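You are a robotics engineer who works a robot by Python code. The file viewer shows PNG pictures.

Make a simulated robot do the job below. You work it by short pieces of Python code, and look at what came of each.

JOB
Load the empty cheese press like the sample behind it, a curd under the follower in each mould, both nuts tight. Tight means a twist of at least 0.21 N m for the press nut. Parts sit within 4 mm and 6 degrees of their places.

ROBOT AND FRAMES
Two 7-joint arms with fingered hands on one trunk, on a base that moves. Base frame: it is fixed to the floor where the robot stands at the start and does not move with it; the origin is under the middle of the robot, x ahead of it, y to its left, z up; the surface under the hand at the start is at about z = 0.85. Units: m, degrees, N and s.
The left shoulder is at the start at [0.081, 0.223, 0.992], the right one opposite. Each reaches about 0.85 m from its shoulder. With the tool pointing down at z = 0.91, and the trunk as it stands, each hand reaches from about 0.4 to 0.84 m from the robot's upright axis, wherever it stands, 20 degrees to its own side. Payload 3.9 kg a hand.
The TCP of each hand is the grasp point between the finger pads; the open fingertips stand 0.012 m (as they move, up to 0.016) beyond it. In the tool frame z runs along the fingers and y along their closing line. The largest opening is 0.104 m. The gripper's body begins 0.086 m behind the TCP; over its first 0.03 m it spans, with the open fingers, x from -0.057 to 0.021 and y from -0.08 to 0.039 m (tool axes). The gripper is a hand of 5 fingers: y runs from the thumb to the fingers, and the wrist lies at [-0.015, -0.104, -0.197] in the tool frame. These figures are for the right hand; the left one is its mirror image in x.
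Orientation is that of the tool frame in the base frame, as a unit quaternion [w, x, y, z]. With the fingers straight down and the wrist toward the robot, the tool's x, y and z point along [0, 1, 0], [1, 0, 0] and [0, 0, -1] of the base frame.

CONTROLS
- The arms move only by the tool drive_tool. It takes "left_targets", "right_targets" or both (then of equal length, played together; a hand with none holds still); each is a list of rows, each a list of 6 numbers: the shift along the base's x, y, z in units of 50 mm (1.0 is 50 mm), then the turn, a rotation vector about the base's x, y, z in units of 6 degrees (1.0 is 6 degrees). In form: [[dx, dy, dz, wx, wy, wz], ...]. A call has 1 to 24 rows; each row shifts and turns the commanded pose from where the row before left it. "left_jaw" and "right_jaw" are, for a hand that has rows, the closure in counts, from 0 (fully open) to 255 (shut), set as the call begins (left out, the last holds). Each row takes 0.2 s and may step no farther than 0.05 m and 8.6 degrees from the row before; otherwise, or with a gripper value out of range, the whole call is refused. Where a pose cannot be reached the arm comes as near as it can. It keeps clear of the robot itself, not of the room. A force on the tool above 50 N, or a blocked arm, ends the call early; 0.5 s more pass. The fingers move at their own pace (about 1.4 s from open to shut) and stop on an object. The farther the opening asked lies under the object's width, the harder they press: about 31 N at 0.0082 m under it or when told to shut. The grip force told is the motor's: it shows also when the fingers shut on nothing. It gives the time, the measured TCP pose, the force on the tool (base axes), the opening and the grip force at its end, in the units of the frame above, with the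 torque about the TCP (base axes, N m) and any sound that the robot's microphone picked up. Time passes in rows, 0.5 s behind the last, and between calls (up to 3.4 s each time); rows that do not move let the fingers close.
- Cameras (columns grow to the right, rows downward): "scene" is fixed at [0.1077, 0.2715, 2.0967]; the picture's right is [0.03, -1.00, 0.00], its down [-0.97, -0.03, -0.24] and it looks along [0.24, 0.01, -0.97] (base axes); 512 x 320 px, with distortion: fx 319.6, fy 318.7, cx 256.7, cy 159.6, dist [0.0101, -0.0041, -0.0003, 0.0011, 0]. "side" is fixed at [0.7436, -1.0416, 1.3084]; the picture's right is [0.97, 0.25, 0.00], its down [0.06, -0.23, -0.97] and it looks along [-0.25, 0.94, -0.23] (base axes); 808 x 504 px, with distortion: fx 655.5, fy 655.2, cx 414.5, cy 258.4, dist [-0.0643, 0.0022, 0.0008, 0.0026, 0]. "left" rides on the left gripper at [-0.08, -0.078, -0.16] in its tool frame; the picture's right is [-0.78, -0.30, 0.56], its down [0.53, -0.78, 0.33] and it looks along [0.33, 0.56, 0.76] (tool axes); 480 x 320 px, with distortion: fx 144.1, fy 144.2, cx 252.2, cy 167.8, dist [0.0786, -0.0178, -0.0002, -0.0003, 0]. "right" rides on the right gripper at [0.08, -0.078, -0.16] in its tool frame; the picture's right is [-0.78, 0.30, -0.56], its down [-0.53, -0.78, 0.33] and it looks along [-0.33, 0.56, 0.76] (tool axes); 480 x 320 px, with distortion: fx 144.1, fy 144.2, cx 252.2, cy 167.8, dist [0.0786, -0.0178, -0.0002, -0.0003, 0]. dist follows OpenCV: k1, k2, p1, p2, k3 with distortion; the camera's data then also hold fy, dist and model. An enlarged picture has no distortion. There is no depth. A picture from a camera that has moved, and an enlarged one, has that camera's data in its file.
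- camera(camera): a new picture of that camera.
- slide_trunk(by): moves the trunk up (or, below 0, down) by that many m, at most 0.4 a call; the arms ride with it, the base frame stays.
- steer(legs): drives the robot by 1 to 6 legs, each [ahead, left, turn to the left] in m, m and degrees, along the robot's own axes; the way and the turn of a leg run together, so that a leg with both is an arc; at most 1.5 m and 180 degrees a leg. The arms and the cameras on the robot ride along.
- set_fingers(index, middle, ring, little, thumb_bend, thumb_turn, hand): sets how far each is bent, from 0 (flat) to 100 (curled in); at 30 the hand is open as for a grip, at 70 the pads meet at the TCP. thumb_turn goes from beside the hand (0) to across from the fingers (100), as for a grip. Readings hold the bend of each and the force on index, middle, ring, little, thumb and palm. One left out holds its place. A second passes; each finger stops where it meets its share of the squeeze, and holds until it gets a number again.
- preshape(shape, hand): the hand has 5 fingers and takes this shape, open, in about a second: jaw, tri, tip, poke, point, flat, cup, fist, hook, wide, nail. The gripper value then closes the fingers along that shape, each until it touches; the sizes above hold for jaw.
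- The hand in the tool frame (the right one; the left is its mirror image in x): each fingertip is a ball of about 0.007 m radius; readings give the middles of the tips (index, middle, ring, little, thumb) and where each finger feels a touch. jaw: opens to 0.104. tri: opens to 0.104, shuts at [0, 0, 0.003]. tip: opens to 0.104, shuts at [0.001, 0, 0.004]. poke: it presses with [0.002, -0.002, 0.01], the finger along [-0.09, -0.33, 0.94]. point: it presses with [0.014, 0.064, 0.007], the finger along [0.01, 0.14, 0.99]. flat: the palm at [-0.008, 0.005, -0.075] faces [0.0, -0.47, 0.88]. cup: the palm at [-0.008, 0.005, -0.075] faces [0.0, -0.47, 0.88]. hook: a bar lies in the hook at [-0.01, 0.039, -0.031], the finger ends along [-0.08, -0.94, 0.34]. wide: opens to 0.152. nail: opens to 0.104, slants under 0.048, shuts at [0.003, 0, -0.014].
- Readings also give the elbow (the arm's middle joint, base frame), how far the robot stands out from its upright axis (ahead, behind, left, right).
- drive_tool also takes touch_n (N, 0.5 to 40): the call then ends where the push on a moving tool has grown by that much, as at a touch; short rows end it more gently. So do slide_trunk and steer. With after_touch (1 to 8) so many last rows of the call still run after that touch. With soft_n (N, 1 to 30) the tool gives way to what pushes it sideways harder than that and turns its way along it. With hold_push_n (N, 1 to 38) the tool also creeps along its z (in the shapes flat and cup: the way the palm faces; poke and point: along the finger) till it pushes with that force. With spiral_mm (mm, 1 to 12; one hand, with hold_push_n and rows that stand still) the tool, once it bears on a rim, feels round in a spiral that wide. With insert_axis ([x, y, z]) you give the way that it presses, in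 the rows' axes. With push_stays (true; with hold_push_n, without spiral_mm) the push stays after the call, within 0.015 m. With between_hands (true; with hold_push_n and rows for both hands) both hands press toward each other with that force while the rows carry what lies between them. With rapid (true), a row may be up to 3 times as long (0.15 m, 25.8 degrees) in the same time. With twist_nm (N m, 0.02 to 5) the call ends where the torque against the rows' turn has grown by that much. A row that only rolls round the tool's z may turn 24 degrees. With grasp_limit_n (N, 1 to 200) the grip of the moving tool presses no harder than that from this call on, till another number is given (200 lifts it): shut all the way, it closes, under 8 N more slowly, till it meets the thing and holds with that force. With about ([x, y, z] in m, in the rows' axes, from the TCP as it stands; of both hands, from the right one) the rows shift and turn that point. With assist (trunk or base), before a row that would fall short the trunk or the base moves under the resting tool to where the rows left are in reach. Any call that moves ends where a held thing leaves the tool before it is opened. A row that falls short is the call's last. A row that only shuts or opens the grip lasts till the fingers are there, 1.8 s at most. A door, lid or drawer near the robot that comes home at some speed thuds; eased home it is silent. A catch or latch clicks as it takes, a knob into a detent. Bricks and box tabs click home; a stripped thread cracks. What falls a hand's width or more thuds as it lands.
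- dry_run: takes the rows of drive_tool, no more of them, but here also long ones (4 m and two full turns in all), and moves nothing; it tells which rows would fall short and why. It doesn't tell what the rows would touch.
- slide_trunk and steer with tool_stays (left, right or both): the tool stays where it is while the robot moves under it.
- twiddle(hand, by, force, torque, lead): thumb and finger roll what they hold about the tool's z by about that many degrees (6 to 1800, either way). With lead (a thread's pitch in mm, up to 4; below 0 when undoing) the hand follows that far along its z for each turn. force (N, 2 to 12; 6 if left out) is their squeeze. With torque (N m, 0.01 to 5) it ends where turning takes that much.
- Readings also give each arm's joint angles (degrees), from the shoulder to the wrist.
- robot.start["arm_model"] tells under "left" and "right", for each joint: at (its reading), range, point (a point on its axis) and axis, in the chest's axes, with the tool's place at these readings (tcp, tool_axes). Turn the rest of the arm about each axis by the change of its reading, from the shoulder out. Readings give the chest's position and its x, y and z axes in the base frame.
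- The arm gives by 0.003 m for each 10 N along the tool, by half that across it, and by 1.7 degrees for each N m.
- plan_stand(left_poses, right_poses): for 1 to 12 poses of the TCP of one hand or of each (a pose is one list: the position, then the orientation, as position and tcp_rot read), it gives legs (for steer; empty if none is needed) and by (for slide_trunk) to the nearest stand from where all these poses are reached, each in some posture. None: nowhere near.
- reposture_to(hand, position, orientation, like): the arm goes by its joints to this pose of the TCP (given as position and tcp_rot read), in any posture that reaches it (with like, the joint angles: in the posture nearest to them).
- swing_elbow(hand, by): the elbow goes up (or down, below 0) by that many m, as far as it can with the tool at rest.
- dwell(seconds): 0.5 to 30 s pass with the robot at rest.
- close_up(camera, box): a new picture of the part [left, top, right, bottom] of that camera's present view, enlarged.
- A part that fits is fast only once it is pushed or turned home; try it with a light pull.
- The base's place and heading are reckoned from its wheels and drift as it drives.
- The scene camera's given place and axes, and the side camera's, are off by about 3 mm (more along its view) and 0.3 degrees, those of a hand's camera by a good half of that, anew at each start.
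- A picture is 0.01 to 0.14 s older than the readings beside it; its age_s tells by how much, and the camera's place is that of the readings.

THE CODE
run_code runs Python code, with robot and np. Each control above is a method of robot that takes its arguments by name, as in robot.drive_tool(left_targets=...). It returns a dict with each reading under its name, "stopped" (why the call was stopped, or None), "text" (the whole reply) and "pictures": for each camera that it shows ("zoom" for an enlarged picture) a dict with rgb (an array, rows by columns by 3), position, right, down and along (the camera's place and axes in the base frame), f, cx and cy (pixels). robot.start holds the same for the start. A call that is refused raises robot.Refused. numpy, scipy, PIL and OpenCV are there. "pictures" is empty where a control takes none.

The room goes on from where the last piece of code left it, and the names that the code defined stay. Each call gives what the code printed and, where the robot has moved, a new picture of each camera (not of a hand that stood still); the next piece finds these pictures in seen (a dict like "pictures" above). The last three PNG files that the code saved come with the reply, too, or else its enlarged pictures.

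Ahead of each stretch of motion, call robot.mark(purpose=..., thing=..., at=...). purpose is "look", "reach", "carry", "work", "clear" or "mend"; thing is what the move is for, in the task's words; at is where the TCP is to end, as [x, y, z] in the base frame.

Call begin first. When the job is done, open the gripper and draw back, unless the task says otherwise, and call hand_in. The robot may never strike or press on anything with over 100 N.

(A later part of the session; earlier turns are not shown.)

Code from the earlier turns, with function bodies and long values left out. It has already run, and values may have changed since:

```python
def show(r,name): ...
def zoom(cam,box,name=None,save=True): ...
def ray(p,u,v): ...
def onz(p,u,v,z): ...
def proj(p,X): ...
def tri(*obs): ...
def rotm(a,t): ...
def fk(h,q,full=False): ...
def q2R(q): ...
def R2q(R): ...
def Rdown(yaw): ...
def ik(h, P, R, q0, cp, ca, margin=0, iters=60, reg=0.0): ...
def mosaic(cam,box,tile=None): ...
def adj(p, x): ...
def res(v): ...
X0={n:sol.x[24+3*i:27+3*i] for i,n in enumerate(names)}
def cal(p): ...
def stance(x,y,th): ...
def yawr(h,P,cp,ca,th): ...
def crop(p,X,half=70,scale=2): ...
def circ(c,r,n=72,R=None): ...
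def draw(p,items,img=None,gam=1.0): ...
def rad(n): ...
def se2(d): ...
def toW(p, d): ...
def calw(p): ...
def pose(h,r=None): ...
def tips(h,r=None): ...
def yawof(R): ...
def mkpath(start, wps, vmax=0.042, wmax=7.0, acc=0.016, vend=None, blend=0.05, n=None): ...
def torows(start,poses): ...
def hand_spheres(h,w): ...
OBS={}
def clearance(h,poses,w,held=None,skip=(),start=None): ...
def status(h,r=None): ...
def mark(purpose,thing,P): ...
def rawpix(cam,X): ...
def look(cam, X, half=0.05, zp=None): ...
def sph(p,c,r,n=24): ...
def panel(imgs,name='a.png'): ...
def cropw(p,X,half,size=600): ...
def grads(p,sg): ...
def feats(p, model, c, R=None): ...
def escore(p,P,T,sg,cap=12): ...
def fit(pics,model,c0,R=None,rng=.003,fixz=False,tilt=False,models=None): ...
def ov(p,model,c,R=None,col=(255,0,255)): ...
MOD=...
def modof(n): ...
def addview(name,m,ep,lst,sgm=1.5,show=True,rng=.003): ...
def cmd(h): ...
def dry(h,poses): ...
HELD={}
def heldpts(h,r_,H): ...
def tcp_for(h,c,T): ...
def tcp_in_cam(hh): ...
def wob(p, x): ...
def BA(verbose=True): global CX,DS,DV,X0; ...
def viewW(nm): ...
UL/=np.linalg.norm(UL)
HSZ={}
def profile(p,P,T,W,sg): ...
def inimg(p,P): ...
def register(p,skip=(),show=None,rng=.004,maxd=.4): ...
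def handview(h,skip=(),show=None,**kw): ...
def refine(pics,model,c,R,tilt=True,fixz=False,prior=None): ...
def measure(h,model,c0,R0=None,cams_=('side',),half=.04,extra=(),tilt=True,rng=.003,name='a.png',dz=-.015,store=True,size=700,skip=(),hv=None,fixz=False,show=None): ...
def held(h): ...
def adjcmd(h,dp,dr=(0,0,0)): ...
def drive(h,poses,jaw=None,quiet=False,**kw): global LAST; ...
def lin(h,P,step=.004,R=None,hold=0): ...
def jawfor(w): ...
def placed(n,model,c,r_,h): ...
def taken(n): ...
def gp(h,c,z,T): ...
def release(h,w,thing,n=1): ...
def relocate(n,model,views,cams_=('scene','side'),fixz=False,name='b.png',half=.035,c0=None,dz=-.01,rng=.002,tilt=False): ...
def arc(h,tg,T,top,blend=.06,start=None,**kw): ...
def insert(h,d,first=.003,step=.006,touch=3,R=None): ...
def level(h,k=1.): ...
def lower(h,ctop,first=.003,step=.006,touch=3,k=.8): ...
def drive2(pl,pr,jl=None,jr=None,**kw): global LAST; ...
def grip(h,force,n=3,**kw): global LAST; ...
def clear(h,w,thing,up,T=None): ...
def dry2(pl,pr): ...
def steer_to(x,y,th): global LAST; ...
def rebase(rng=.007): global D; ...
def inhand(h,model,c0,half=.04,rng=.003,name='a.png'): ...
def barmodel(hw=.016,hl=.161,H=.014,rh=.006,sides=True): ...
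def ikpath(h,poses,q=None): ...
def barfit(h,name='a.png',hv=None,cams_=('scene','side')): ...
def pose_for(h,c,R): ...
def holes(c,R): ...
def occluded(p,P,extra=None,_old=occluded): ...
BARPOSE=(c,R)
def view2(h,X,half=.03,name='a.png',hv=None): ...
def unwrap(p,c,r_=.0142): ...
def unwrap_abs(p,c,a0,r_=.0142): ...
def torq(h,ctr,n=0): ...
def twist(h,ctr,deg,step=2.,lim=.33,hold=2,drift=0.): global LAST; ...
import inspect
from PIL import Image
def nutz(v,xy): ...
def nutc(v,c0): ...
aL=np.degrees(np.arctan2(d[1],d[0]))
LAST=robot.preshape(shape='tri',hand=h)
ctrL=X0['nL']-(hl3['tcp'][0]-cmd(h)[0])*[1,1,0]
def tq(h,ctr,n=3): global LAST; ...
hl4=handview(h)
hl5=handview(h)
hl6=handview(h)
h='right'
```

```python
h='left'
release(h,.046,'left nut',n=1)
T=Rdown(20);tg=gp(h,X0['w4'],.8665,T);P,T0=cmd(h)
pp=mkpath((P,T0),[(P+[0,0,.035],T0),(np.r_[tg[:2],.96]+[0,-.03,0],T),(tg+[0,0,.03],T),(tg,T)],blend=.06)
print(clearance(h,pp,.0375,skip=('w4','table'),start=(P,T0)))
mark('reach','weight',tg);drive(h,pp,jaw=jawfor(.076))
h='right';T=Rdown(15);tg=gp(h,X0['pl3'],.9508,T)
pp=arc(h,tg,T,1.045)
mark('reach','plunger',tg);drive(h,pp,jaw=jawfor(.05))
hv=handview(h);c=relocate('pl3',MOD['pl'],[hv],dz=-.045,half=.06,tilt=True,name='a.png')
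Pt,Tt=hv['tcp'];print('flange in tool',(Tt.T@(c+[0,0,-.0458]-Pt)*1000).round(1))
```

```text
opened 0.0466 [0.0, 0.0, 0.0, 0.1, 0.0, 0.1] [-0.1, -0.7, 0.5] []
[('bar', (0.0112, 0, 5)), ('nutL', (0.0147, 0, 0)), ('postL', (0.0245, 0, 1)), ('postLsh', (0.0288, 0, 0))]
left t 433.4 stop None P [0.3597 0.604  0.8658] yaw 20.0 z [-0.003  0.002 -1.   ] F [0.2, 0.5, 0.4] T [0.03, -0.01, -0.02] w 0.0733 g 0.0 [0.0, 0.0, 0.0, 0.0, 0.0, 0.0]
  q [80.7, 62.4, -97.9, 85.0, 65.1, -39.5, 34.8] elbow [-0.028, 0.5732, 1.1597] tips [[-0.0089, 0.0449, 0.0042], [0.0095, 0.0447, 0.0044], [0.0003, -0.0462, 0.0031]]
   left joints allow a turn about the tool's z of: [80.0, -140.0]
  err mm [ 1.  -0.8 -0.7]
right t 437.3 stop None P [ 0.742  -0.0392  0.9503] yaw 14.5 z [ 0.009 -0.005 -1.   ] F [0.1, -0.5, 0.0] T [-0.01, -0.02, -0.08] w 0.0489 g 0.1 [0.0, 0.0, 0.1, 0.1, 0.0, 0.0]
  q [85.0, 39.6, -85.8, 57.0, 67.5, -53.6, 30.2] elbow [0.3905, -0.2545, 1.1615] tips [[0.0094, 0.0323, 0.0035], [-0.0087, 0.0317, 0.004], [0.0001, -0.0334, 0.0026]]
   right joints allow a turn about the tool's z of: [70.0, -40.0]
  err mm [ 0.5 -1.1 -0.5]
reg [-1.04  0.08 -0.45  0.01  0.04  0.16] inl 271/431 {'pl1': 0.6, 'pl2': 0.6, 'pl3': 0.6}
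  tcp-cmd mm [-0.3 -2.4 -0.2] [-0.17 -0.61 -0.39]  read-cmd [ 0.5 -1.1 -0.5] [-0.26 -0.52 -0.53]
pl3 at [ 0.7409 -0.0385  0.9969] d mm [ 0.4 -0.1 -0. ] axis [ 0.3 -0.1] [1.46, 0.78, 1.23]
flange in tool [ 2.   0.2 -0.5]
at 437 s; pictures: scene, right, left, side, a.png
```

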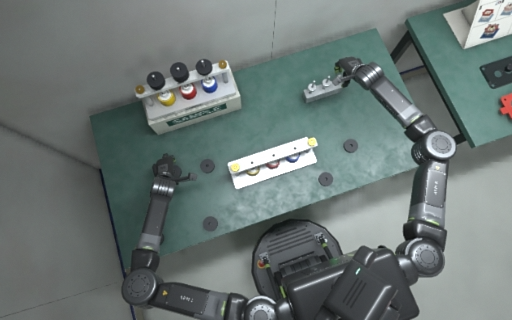

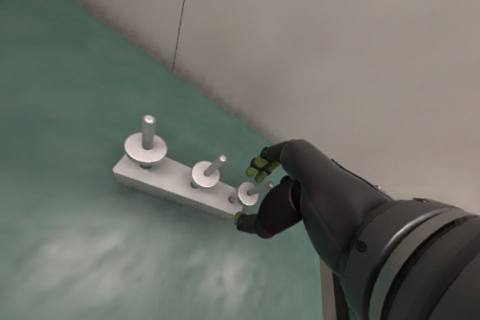

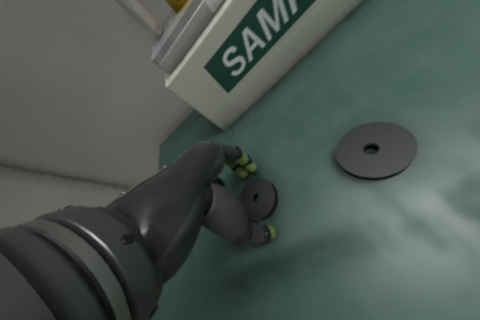

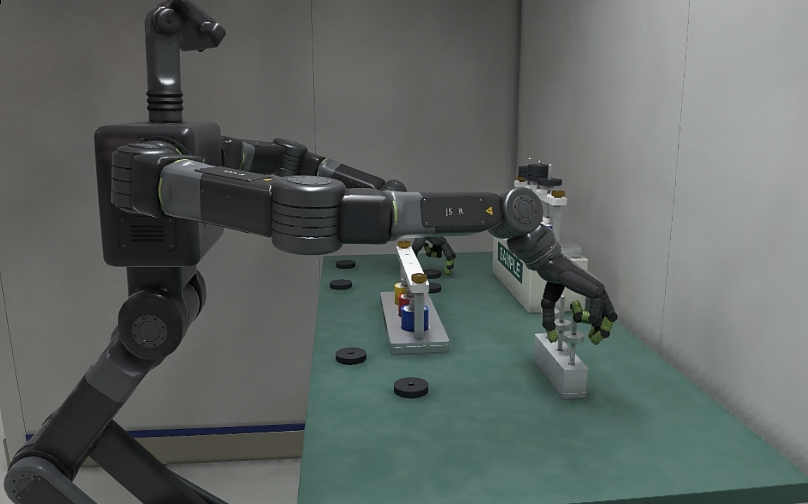

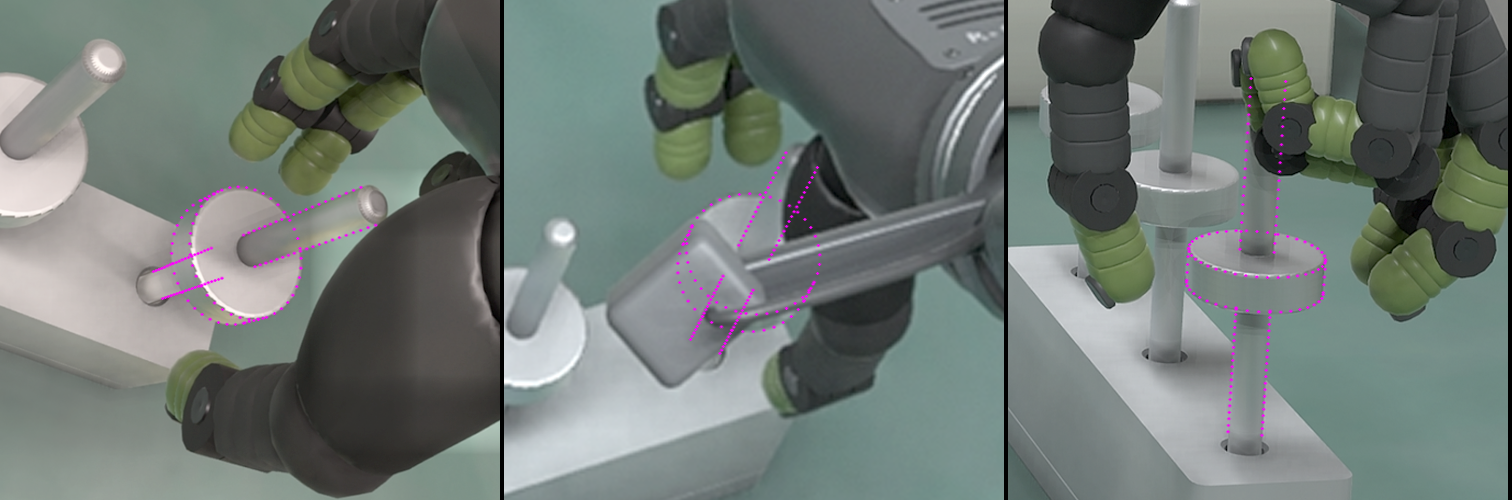

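```python
def centre_grip(h,hv,c,want,force,n=3):
    Pt,Tt=hv['tcp'];d=(c-Tt@(np.array(want)*1e-3))-Pt;P,T=cmd(h)
    drive(h,[(P+d,T)]*n,jaw=255,grasp_limit_n=force)
    print('  touch',LAST.get(h+'_touch'))
h='right';centre_grip(h,hv,c+[0,0,-.0458],(0.2,-1.3,-1.2),11)
taken('fl3');HSZ[h]=(.016,.137)
c,R,ps=measure(h,MOD['pl'],c,None,dz=-.045,half=.06,skip=('pl3',))
```

```text
right t 438.4 stop None P [ 0.7432 -0.0374  0.9489] yaw 14.5 z [ 0.009 -0.005 -1.   ] F [-0.5, 0.0, 0.1] T [0.02, 0.02, -0.02] w 0.0284 g 0.1 [0.4, 0.8, 0.0, 0.0, 1.2, 0.1]
  q [84.9, 38.9, -85.7, 56.0, 67.6, -53.4, 29.9] elbow [0.3935, -0.2518, 1.1609] tips [[0.0085, 0.018, 0.0033], [-0.0084, 0.0196, 0.004], [0.0008, -0.0238, 0.0027]]
   left_mean force: [-0.13, -0.13, -0.13]
   right_mean force: [0.3, -0.2, -0.26]
   right_touch: [[0.0067, 0.0121, 0.0043], [-0.0061, 0.0134, 0.0035], -, -, [0.0007, -0.0169, 0.0031]]
   right joints allow a turn about the tool's z of: [70.0, -40.0]
  err mm [ 0.6 -1.4 -1.2]
  touch [[0.0067, 0.0121, 0.0043], [-0.0061, 0.0134, 0.0035], None, None, [0.0007, -0.0169, 0.0031]]
reg [-0.74  0.41  1.21 -0.05  0.09  0.33] inl 180/300 {'pl1': 0.6, 'pl2': 0.6}
  tcp-cmd mm [ 0.3 -1.8  0. ] [-0.16 -0.5  -0.24]  read-cmd [ 0.6 -1.4 -1.2] [-0.26 -0.52 -0.53]
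fit [ 0.742  -0.0377  0.9972] d mm [1.1 0.8 0.3] axis deg [0.6 0.2] scores [1.53, 1.13]
  in tool [ -1.5  -1.  -47.1]
at 438 s; pictures: scene, right, side, a.png
```

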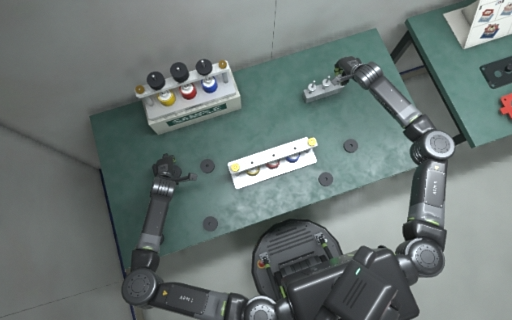

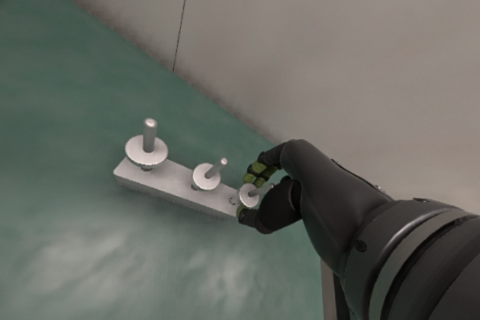

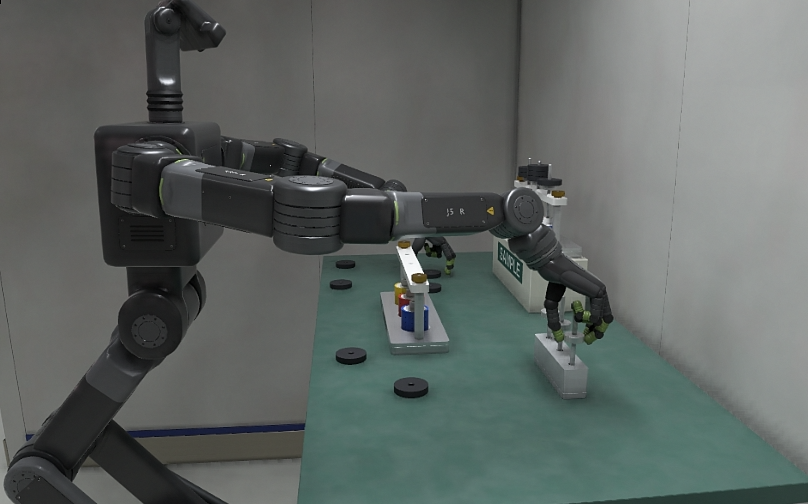

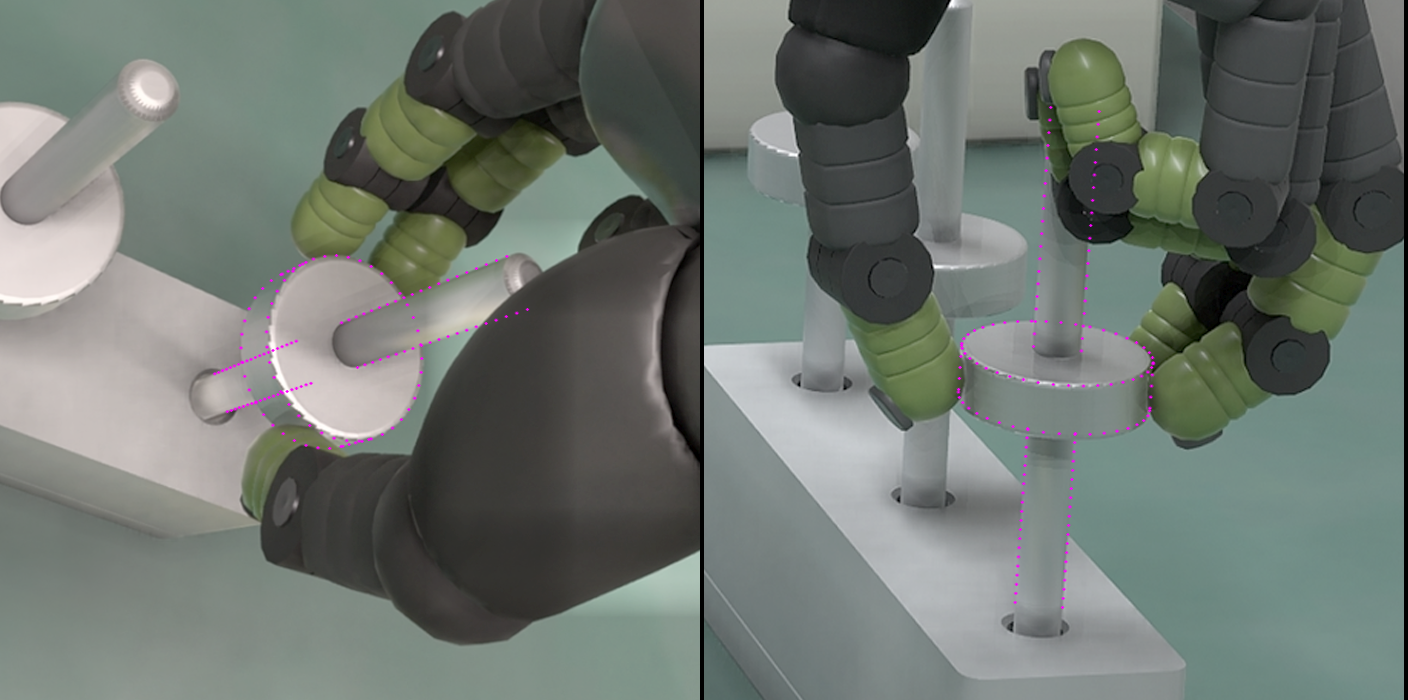

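```python
h='right';LAST=robot.dwell(seconds=.5);status(h)
print(BARPOSE)
HOLE={k:np.r_[(np.array(BARPOSE[0])+UL*s)[:2],.9834] for k,s in(('Y',.082),('R',0),('B',-.082))} if not isinstance(BARPOSE,np.ndarray) else None
print(HOLE, (X0['nL']+X0['nR'])/2)
```

```text
right t 438.9 stop None P [ 0.7432 -0.0375  0.9489] yaw 14.5 z [ 0.009 -0.005 -1.   ] F [0.7, -0.6, -0.4] T [-0.01, 0.01, 0.02] w 0.0242 g 11.3 [3.9, 3.3, 0.0, 0.1, 7.5, 0.0]
  q [84.9, 38.9, -85.7, 56.0, 67.6, -53.5, 29.9] elbow [0.3935, -0.2518, 1.1609] tips [[0.0087, 0.017, 0.0039], [-0.0092, 0.0177, 0.0038], [0.0006, -0.0231, 0.0023]]
   left_mean force: [0.26, -0.21, 0.27]
   right_mean force: [-0.22, 0.13, 0.3]
   right_touch: [[0.0064, 0.0121, 0.0035], [-0.0066, 0.0129, 0.0034], -, -, [-0.0004, -0.0173, 0.0026]]
(array([0.4063, 0.2196, 0.9834]), array([[ 0.934 , -0.3573, -0.0073],
       [ 0.3573,  0.934 , -0.0024],
       [ 0.0077, -0.0004,  1.    ]]))
{'Y': array([0.377 , 0.2962, 0.9834]), 'R': array([0.4063, 0.2196, 0.9834]), 'B': array([0.4357, 0.1431, 0.9834])} [0.4066 0.2189 0.9972]
at 439 s; pictures: scene, right, side
```

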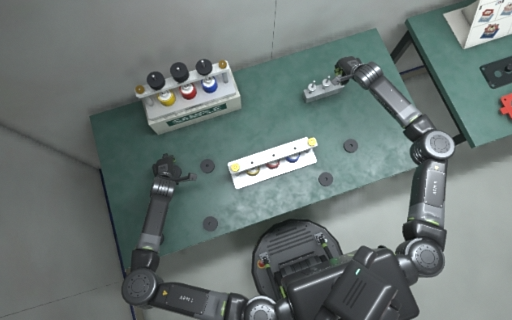

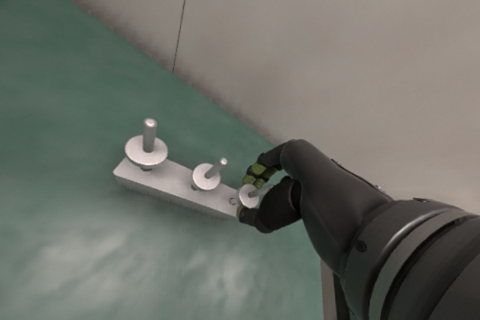

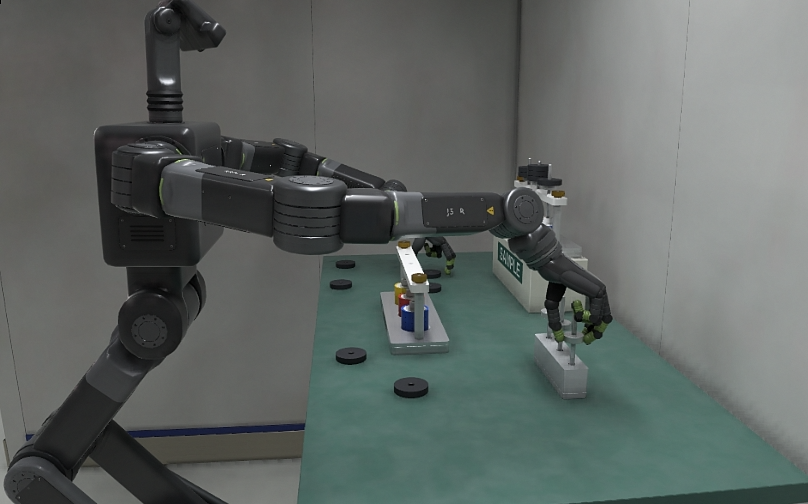

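```python
h='right';taken('pl3')
PLF=[('s',.004,-.002,-.045),('c',.016,-.0458,'all'),('s',.016,-.046,-.054),('c',.016,-.0545,'front'),('s',.004,-.06,-.134)]
def plpath(h,hole,yaw,top=1.115,hover=.010):
    P,T0=cmd(h);T=Rdown(yaw);tg=tcp_for(h,hole+[0,0,.137+hover],T)
    return mkpath((P,T0),[(P+[0,0,.05],T0),(np.r_[P[:2],top],None),(np.r_[tg[:2],top],T),(tg,T)],blend=.06)
for yaw in (30,45,60,75):
    pp=plpath(h,HOLE['Y'],yaw);print(yaw)
    dry(h,pp+[(pp[-1][0]-[0,0,.04],pp[-1][1]),(pp[-1][0]-[0,0,.082],pp[-1][1])])
    c_,R_=HELD[h];hp=np.array([c_+R_@[0,0,-z] for z in np.linspace(.05,.137,8)])
    print(clearance(h,pp[2:],.018,hp))
```

```text
30
dry 21 every row is in reach
[('bar', (0.01, 15, 42)), ('pl2', (0.0345, 2, 42)), ('fl2', (0.0437, 0, 42)), ('nutL', (0.0482, 15, 42))]
45
dry 21 every row is in reach
[('bar', (0.01, 15, 42)), ('pl2', (0.0346, 2, 42)), ('fl2', (0.0437, 0, 42)), ('rack', (0.0482, 0, 42))]
60
dry 21 every row is in reach
[('bar', (0.01, 15, 42)), ('pl2', (0.0346, 2, 42)), ('fl2', (0.0438, 0, 42)), ('rack', (0.0483, 0, 42))]
75
dry 21 every row is in reach
[('bar', (0.01, 15, 42)), ('pl2', (0.0347, 2, 42)), ('fl2', (0.0439, 0, 42)), ('rack', (0.0483, 0, 42))]
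at 439 s; pictures: scene, side
```

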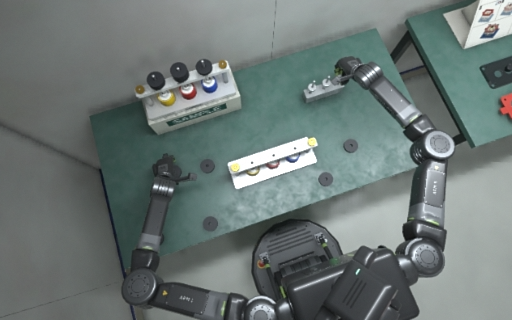

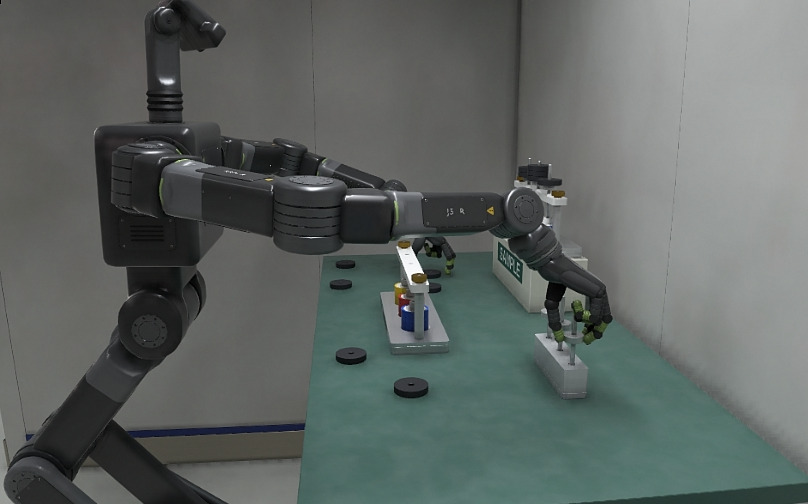

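```python
h='right';pp=plpath(h,HOLE['Y'],55)
mark('carry','plunger',pp[-1][0]);drive(h,pp)
HM=[('c',.0056,0,'all')]
c,R,ps=measure(h,PLF,*held(h),dz=-.09,half=.07,rng=.005,extra=[(HM,HOLE['Y'])])
tip=c-R[:,2]*.137;print('tip',tip,((tip-HOLE['Y'])*1000).round(1))
panel([draw(q,[ov(q,PLF,c,R),ov(q,HM,HOLE['Y'],col=(0,255,255))],gam=1) for q in [cropw(p,HOLE['Y']+[0,0,.01],.025,600) for p in ps]],'b.png')
```

```text
right t 443.1 stop None P [0.3756 0.2977 1.0807] yaw 54.5 z [ 0.012  0.005 -1.   ] F [0.3, 0.4, -1.9] T [0.0, 0.02, 0.01] w 0.0222 g 10.7 [5.2, 5.3, 0.0, 0.0, 10.1, 0.0]
  q [99.3, 11.3, -83.8, 96.3, 68.0, -74.2, 54.9] elbow [0.3904, -0.0952, 1.2443] tips [[0.0096, 0.0165, 0.0039], [-0.0091, 0.0165, 0.0037], [0.0006, -0.0231, 0.0023]]
   right_touch: [[0.0073, 0.0123, 0.0043], [-0.0071, 0.0125, 0.0042], -, -, [-0.0003, -0.0178, 0.0037]]
   right joints allow a turn about the tool's z of: [100.0, -120.0]
  err mm [-0.7 -0.2 -2.6]
reg [-0.    1.41 -0.1   0.03  0.26  0.07] inl 230/251 {'plate': 1.0, 'postL': 0.4, 'blue': 1.0, 'folB': 0.8, 'red': 1.0, 'bar': 1.0}
  tcp-cmd mm [-1.  -0.9 -1.5] [ 0.31 -0.38 -0.57]  read-cmd [-0.7 -0.2 -2.6] [ 0.27 -0.68 -0.55]
fit [0.3737 0.2959 1.1291] d mm [-3.3 -0.3 -1.3] axis deg [0.  0.5] scores [1.29, 1.51]
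  in tool [  1.   -3.2 -45.8]
tip [0.3736 0.2946 0.9921] [-3.4 -1.6  8.7]
at 443 s; pictures: scene, right, side, a.png, b.png
```

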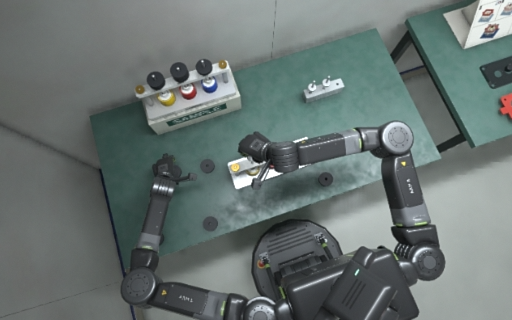

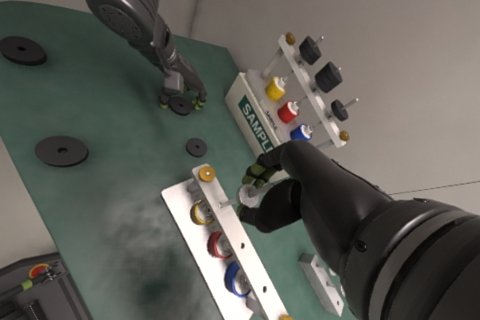

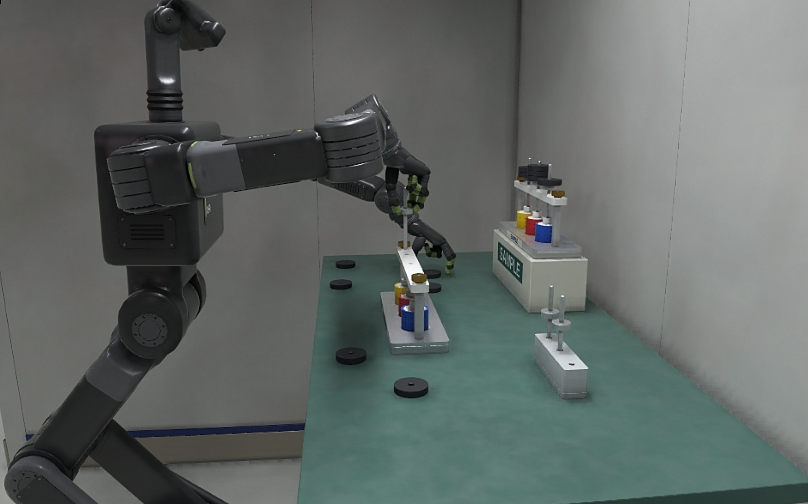

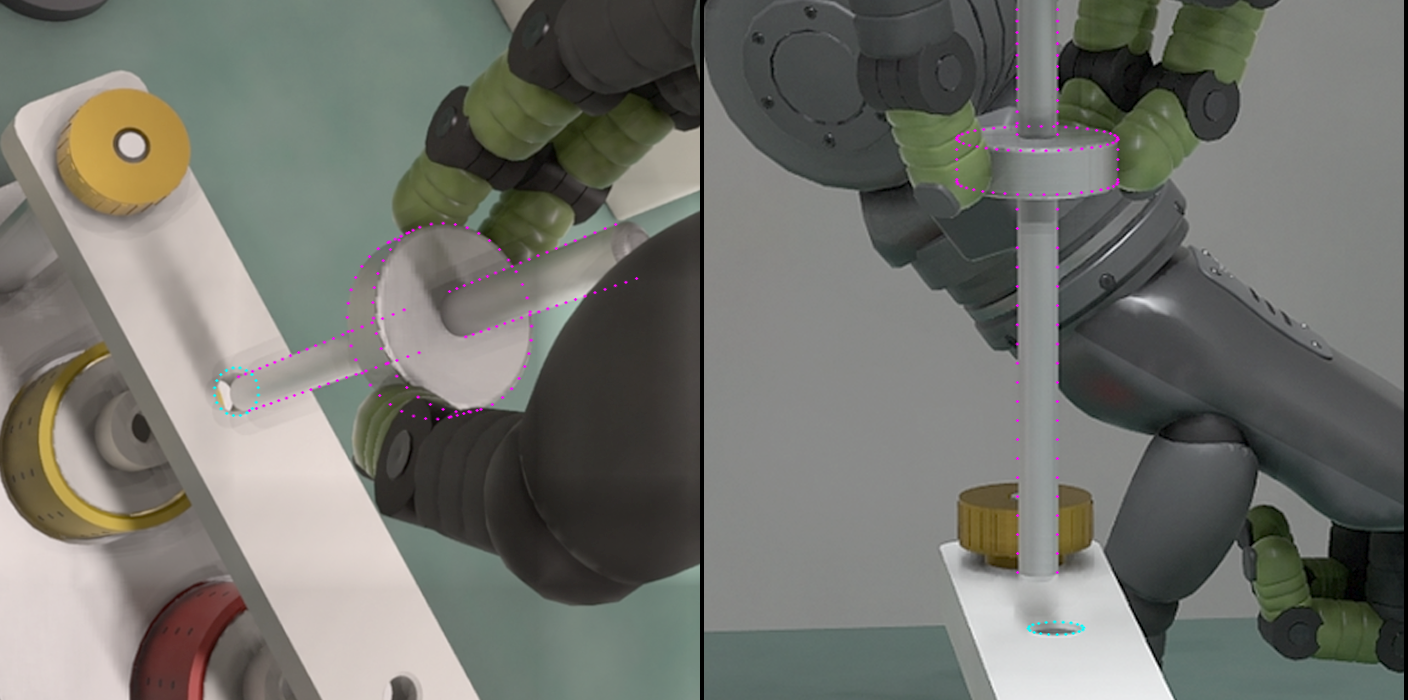

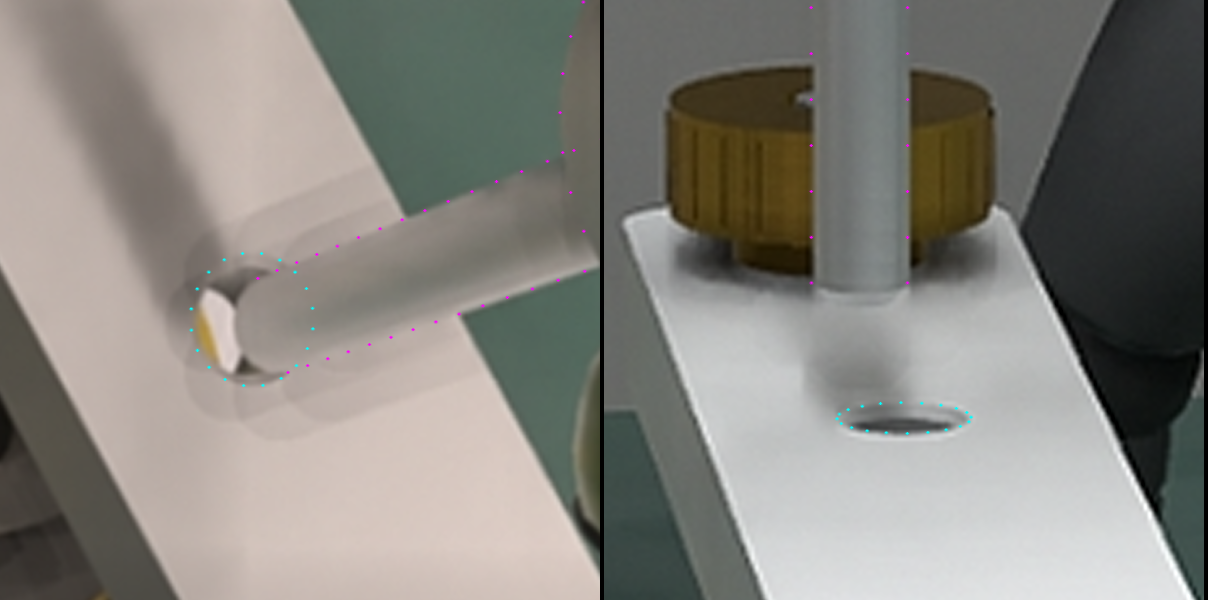

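```python
h='right'
mid=(X0['nL']+X0['nR'])/2*.6+np.array(BARPOSE[0])*.4
HOLE={k:np.r_[(mid+UL*s)[:2],.9834] for k,s in(('Y',.082),('R',0),('B',-.082))}
def plunge(h,k,c,R,zend=1.0475,touch=3.5,T=None):
    P,T0=cmd(h);T=T0 if T is None else T;Q=T@T0.T
    c2=P+Q@(c-P);R2=Q@R
    tip=c2-R2[:,2]*.137;d=HOLE[k]-tip;n=R2[:,2]
    a=P+np.r_[d[:2],d[2]+.004];dz=zend-(c2[2]+d[2]+.004)
    b=a+n*dz/n[2];m=int(np.ceil(-dz/.005))
    pp=[(a,T),(a+(b-a)*.002/-dz,T)];a=pp[-1][0];pp+=[(a+(b-a)*(i+1)/m,T) for i in range(m)]
    mark('carry','plunger',b);return drive(h,pp,touch_n=touch)
plunge(h,'Y',c,R)
c,R,ps=measure(h,PLF[:4],*held(h),dz=-.075,half=.075,rng=.004,extra=[(HM,HOLE['Y'])])
```

```text
right t 447.1 stop None P [0.3792 0.2979 0.9995] yaw 54.3 z [ 0.01   0.005 -1.   ] F [0.0, -0.2, 0.2] T [0.01, 0.0, 0.03] w 0.0218 g 10.6 [6.4, 5.2, 0.0, 0.0, 10.7, 0.1]
  q [92.3, 11.9, -89.7, 97.5, 59.3, -68.5, 58.2] elbow [0.3937, -0.097, 1.1923] tips [[0.0096, 0.0165, 0.0039], [-0.0086, 0.0171, 0.0044], [0.0006, -0.0231, 0.0023]]
   right_touch: [[0.0064, 0.0118, 0.0036], [-0.0059, 0.0131, 0.0041], -, -, [0.0007, -0.0189, 0.0031]]
   right joints allow a turn about the tool's z of: [110.0, -130.0]
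  err mm [-0.6 -0.4 -2.2]
reg [-1.   -0.67  0.19 -0.08  0.05  0.  ] inl 552/597 {'plate': 1.0, 'postL': 1.0, 'w3': 0.9, 'w6': 1.0, 'blue': 1.0, 'folB': 0.9, 'red': 1.0, 'folR': 0.7, 'bar': 0.8, 'nutL': 0.9}
  tcp-cmd mm [ 0.4 -0.9 -0.2] [ 0.31 -0.44 -0.65]  read-cmd [-0.6 -0.4 -2.2] [ 0.3  -0.57 -0.66]
fit [0.3802 0.2969 1.0491] d mm [3.  0.6 1.6] axis deg [2.1 1. ] scores [1.27, 1.39]
  in tool [ -1.1  -0.9 -47.4]
at 447 s; pictures: scene, right, side, a.png
```

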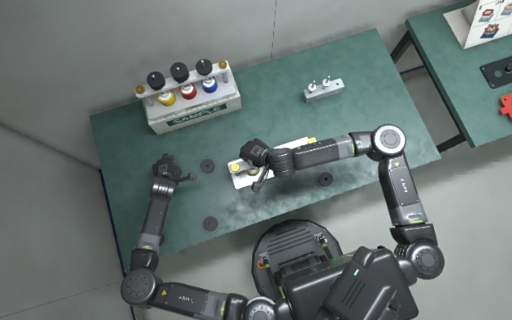

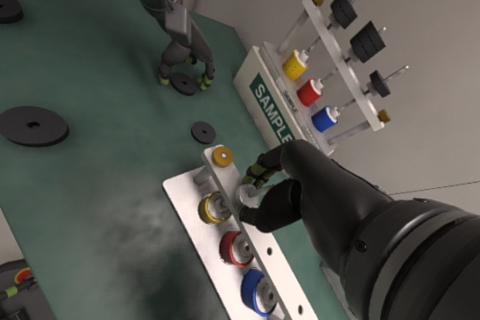

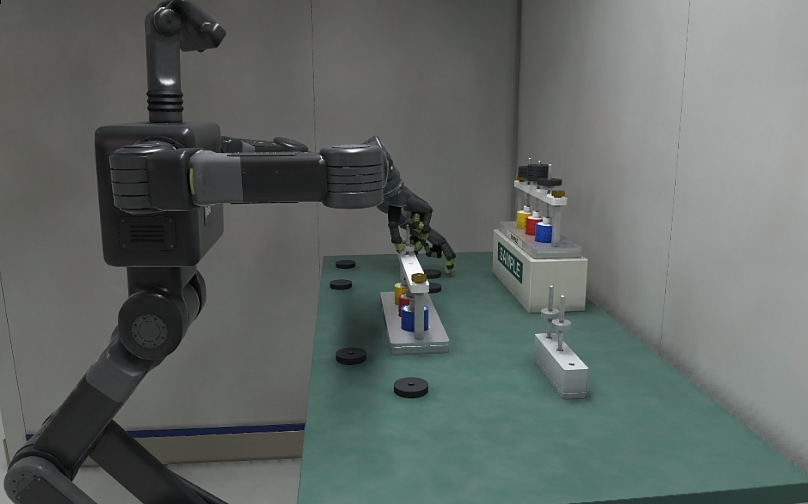

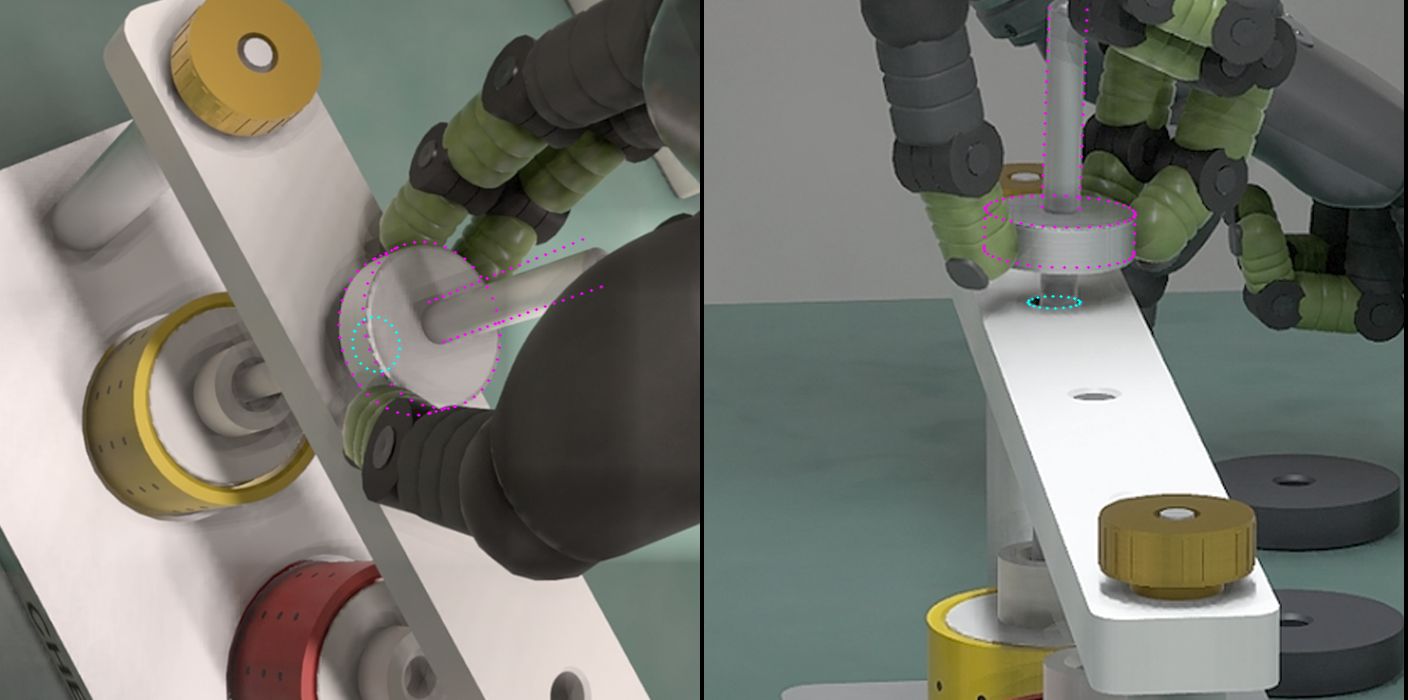

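```python
h='right'
def plplaced(k):
    c=np.r_[HOLE[k][:2],1.049];X0['p'+k]=c
    OBS['rod'+k]=(c[0],c[1],.004,1.049);OBS['fl'+k]=(c[0],c[1],.016,1.0032);HELD.pop('right',None);HSZ.pop('right',None)
def reach_pl(n,yaw=15):
    h='right';T=Rdown(yaw);tg=gp(h,X0[n],.9501,T)+[.0005,.0018,0];P,T0=cmd(h)
    pp=mkpath((P,T0),[(np.r_[P[:2],1.09],T0),(np.r_[tg[:2],1.06],T),(tg,T)],blend=.06)
    print(clearance(h,pp,.025,skip=('fl'+n[2],),start=(P,T0)))
    return pp
plplaced('Y');pp=reach_pl('pl2');dry(h,pp)
release(h,.052,'plunger',n=1)
mark('reach','plunger',pp[-1][0]);drive(h,pp)
hv=handview(h);c=relocate('pl2',MOD['pl'],[hv],dz=-.045,half=.06,tilt=True,name='a.png',cams_=('side',))
Pt,Tt=hv['tcp'];print('flange in tool',(Tt.T@(c+[0,0,-.0458]-Pt)*1000).round(1))
```

```text
[('flY', (-0.0026, 0, 0)), ('rodY', (0.0064, 1, 1)), ('bar', (0.0074, 0, 0)), ('pl2', (0.0081, 15, 1))]
dry 18 every row is in reach
opened 0.0518 [0.1, 0.1, 0.0, 0.0, 0.1, 0.1] [-0.6, 0.7, 0.1] []
right t 452.8 stop None P [0.7227 0.0195 0.9487] yaw 14.6 z [ 0.01  -0.003 -1.   ] F [0.3, -0.1, 0.3] T [-0.01, 0.01, -0.02] w 0.0518 g 0.1 [0.0, 0.0, 0.1, 0.1, 0.0, 0.0]
  q [85.6, 34.8, -87.9, 59.7, 63.5, -55.5, 39.2] elbow [0.3976, -0.2283, 1.1653] tips [[0.0094, 0.0332, 0.0034], [-0.0085, 0.0326, 0.0044], [-0.0004, -0.035, 0.0036]]
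   right joints allow a turn about the tool's z of: [60.0, -50.0]
  err mm [ 2.  -0.3 -1.4]
reg [-1.7   2.57  2.37  0.11 -0.11  0.78] inl 176/280 {'pl1': 0.6, 'pl2': 0.7}
  tcp-cmd mm [ 0.5 -0.4  1.2] [ 0.04 -0.49  0.26]  read-cmd [ 2.  -0.3 -1.4] [-0.17 -0.59 -0.44]
pl2 at [0.7193 0.0178 0.9972] d mm [0.1 0.  0.3] axis [ 0.2 -0. ] [1.35, 1.14]
flange in tool [-1.1 -2.3 -0.1]
at 453 s; pictures: scene, right, side, a.png
```

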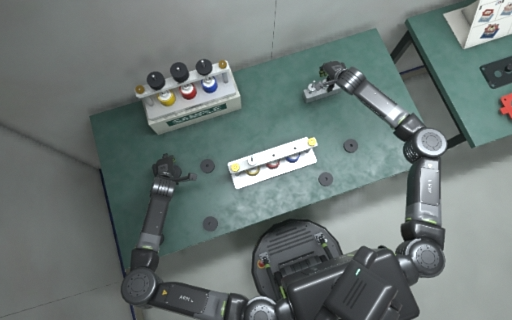

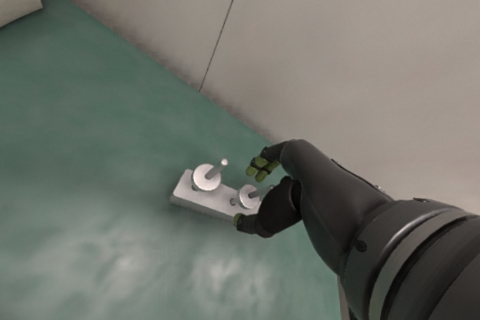

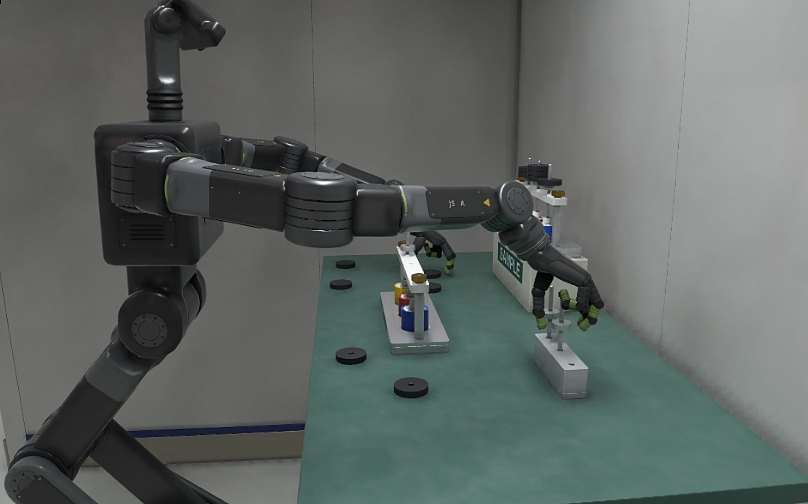

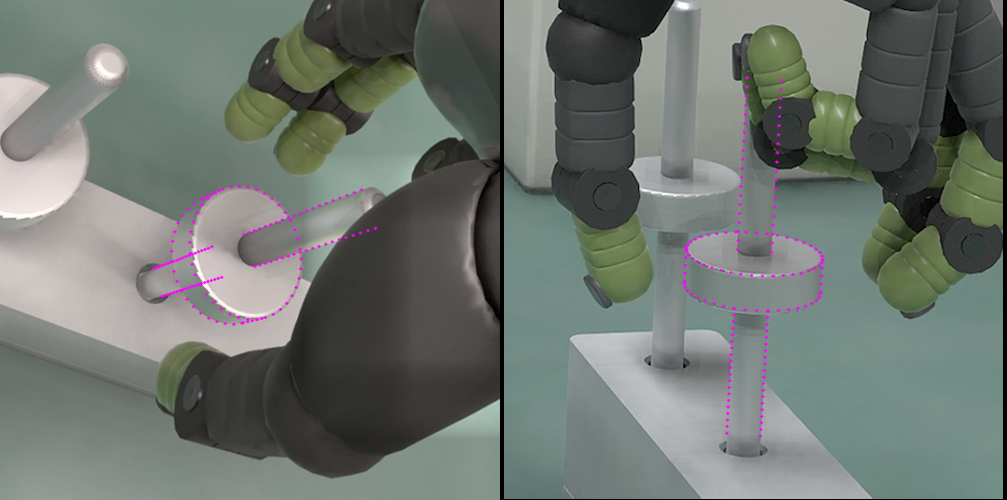

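```python
h='right';centre_grip(h,hv,c+[0,0,-.0458],(0.2,-2.3,-1.0),11,n=6)
taken('fl2');HSZ[h]=(.016,.137)
c,R,ps=measure(h,MOD['pl'],c,None,dz=-.045,half=.06,skip=('pl2',),name='b.png');taken('pl2')
assert LAST['right_grasp_force']>8
pp=plpath(h,HOLE['R'],45);dry(h,pp)
c_,R_=HELD[h];hp=np.array([c_+R_@[0,0,-z] for z in np.linspace(.05,.137,8)]);print(clearance(h,pp[2:],.018,hp))
mark('carry','plunger',pp[-1][0]);drive(h,pp)
c,R,ps=measure(h,PLF,*held(h),dz=-.09,half=.07,rng=.005,extra=[(HM,HOLE['R'])])
tip=c-R[:,2]*.137;print('tip',tip,((tip-HOLE['R'])*1000).round(1))
panel([draw(q,[ov(q,PLF,c,R),ov(q,HM,HOLE['R'],col=(0,255,255))],gam=1) for q in [cropw(p,HOLE['R']+[0,0,.01],.025,600) for p in ps]],'c.png')
```

```text
right t 454.5 stop None P [0.7223 0.0175 0.9475] yaw 14.6 z [ 0.01  -0.003 -1.   ] F [-0.1, -1.0, -1.4] T [-0.01, -0.05, -0.02] w 0.023 g 10.0 [5.2, 3.4, 0.1, 0.0, 8.7, 0.0]
  q [85.5, 35.0, -87.9, 59.8, 63.4, -55.4, 39.3] elbow [0.3963, -0.2269, 1.1652] tips [[0.0082, 0.0177, 0.0042], [-0.0089, 0.0189, 0.0043], [-0.0003, -0.0206, 0.0035]]
   left_mean force: [-0.21, -0.05, -0.07]
   right_mean force: [0.29, -0.28, -0.03]
   right_touch: [[0.0084, 0.0127, 0.0045], [-0.007, 0.0139, 0.0039], -, -, [-0.0011, -0.0165, 0.0037]]
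   right joints allow a turn about the tool's z of: [70.0, -50.0]
  err mm [ 1.2 -1.1 -1.7]
  touch [[0.0084, 0.0127, 0.0045], [-0.007, 0.0139, 0.0039], None, None, [-0.0011, -0.0165, 0.0037]]
reg [-2.99  1.48  2.47 -0.02 -0.01  0.  ] inl 94/150 {'pl1': 0.6}
  tcp-cmd mm [-1.  -1.1  1.8] [-0.1  -0.52 -0.57]  read-cmd [ 1.2 -1.1 -1.7] [-0.17 -0.59 -0.44]
fit [0.7218 0.0169 0.9973] d mm [ 2.5 -0.8  0.1] axis deg [1.1 0.2] scores [1.47, 1.32]
  in tool [ -1.8   0.3 -48.1]
dry 17 every row is in reach
[('bar', (0.01, 13, 42)), ('rack', (0.0414, 0, 42)), ('pl1', (0.0423, 2, 42)), ('fl1', (0.0452, 0, 42))]
right t 458.9 stop None P [0.4043 0.2179 1.0811] yaw 44.4 z [ 0.012  0.004 -1.   ] F [0.8, 0.0, -1.4] T [0.01, 0.01, 0.01] w 0.0239 g 10.2 [6.6, 4.9, 0.0, 0.0, 10.8, 0.0]
  q [102.4, 23.8, -85.4, 107.3, 68.6, -77.6, 63.1] elbow [0.3985, -0.166, 1.2429] tips [[0.0082, 0.0177, 0.0042], [-0.0094, 0.0184, 0.0023], [-0.0003, -0.0206, 0.0035]]
   right_touch: [[0.0084, 0.0138, 0.004], [-0.007, 0.0139, 0.0028], -, -, [-0.0003, -0.0165, 0.003]]
   right joints allow a turn about the tool's z of: [150.0, -150.0]
  err mm [-0.7 -2.3 -1.2]
reg [-0.23  0.01 -0.13 -0.01  0.03 -0.02] inl 412/565 {'plate': 1.0, 'postL': 0.6, 'postR': 0.6, 'yellow': 1.0, 'folY': 0.4, 'bar': 0.5, 'nutR': 1.0, 'nutL': 1.0}
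  tcp-cmd mm [ 0.4 -2.7 -1.1] [ 0.39 -0.51 -0.53]  read-cmd [-0.7 -2.3 -1.2] [ 0.21 -0.7  -0.56]
fit [0.4047 0.2183 1.1306] d mm [-1.8 -0.9  0.2] axis deg [0.6 0.7] scores [1.35, 1.3]
  in tool [ -1.1  -1.6 -48.3]
tip [0.4033 0.2167 0.9936] [-3.2 -2.5 10.2]
at 459 s; pictures: scene, right, side, b.png, a.png, c.png
```

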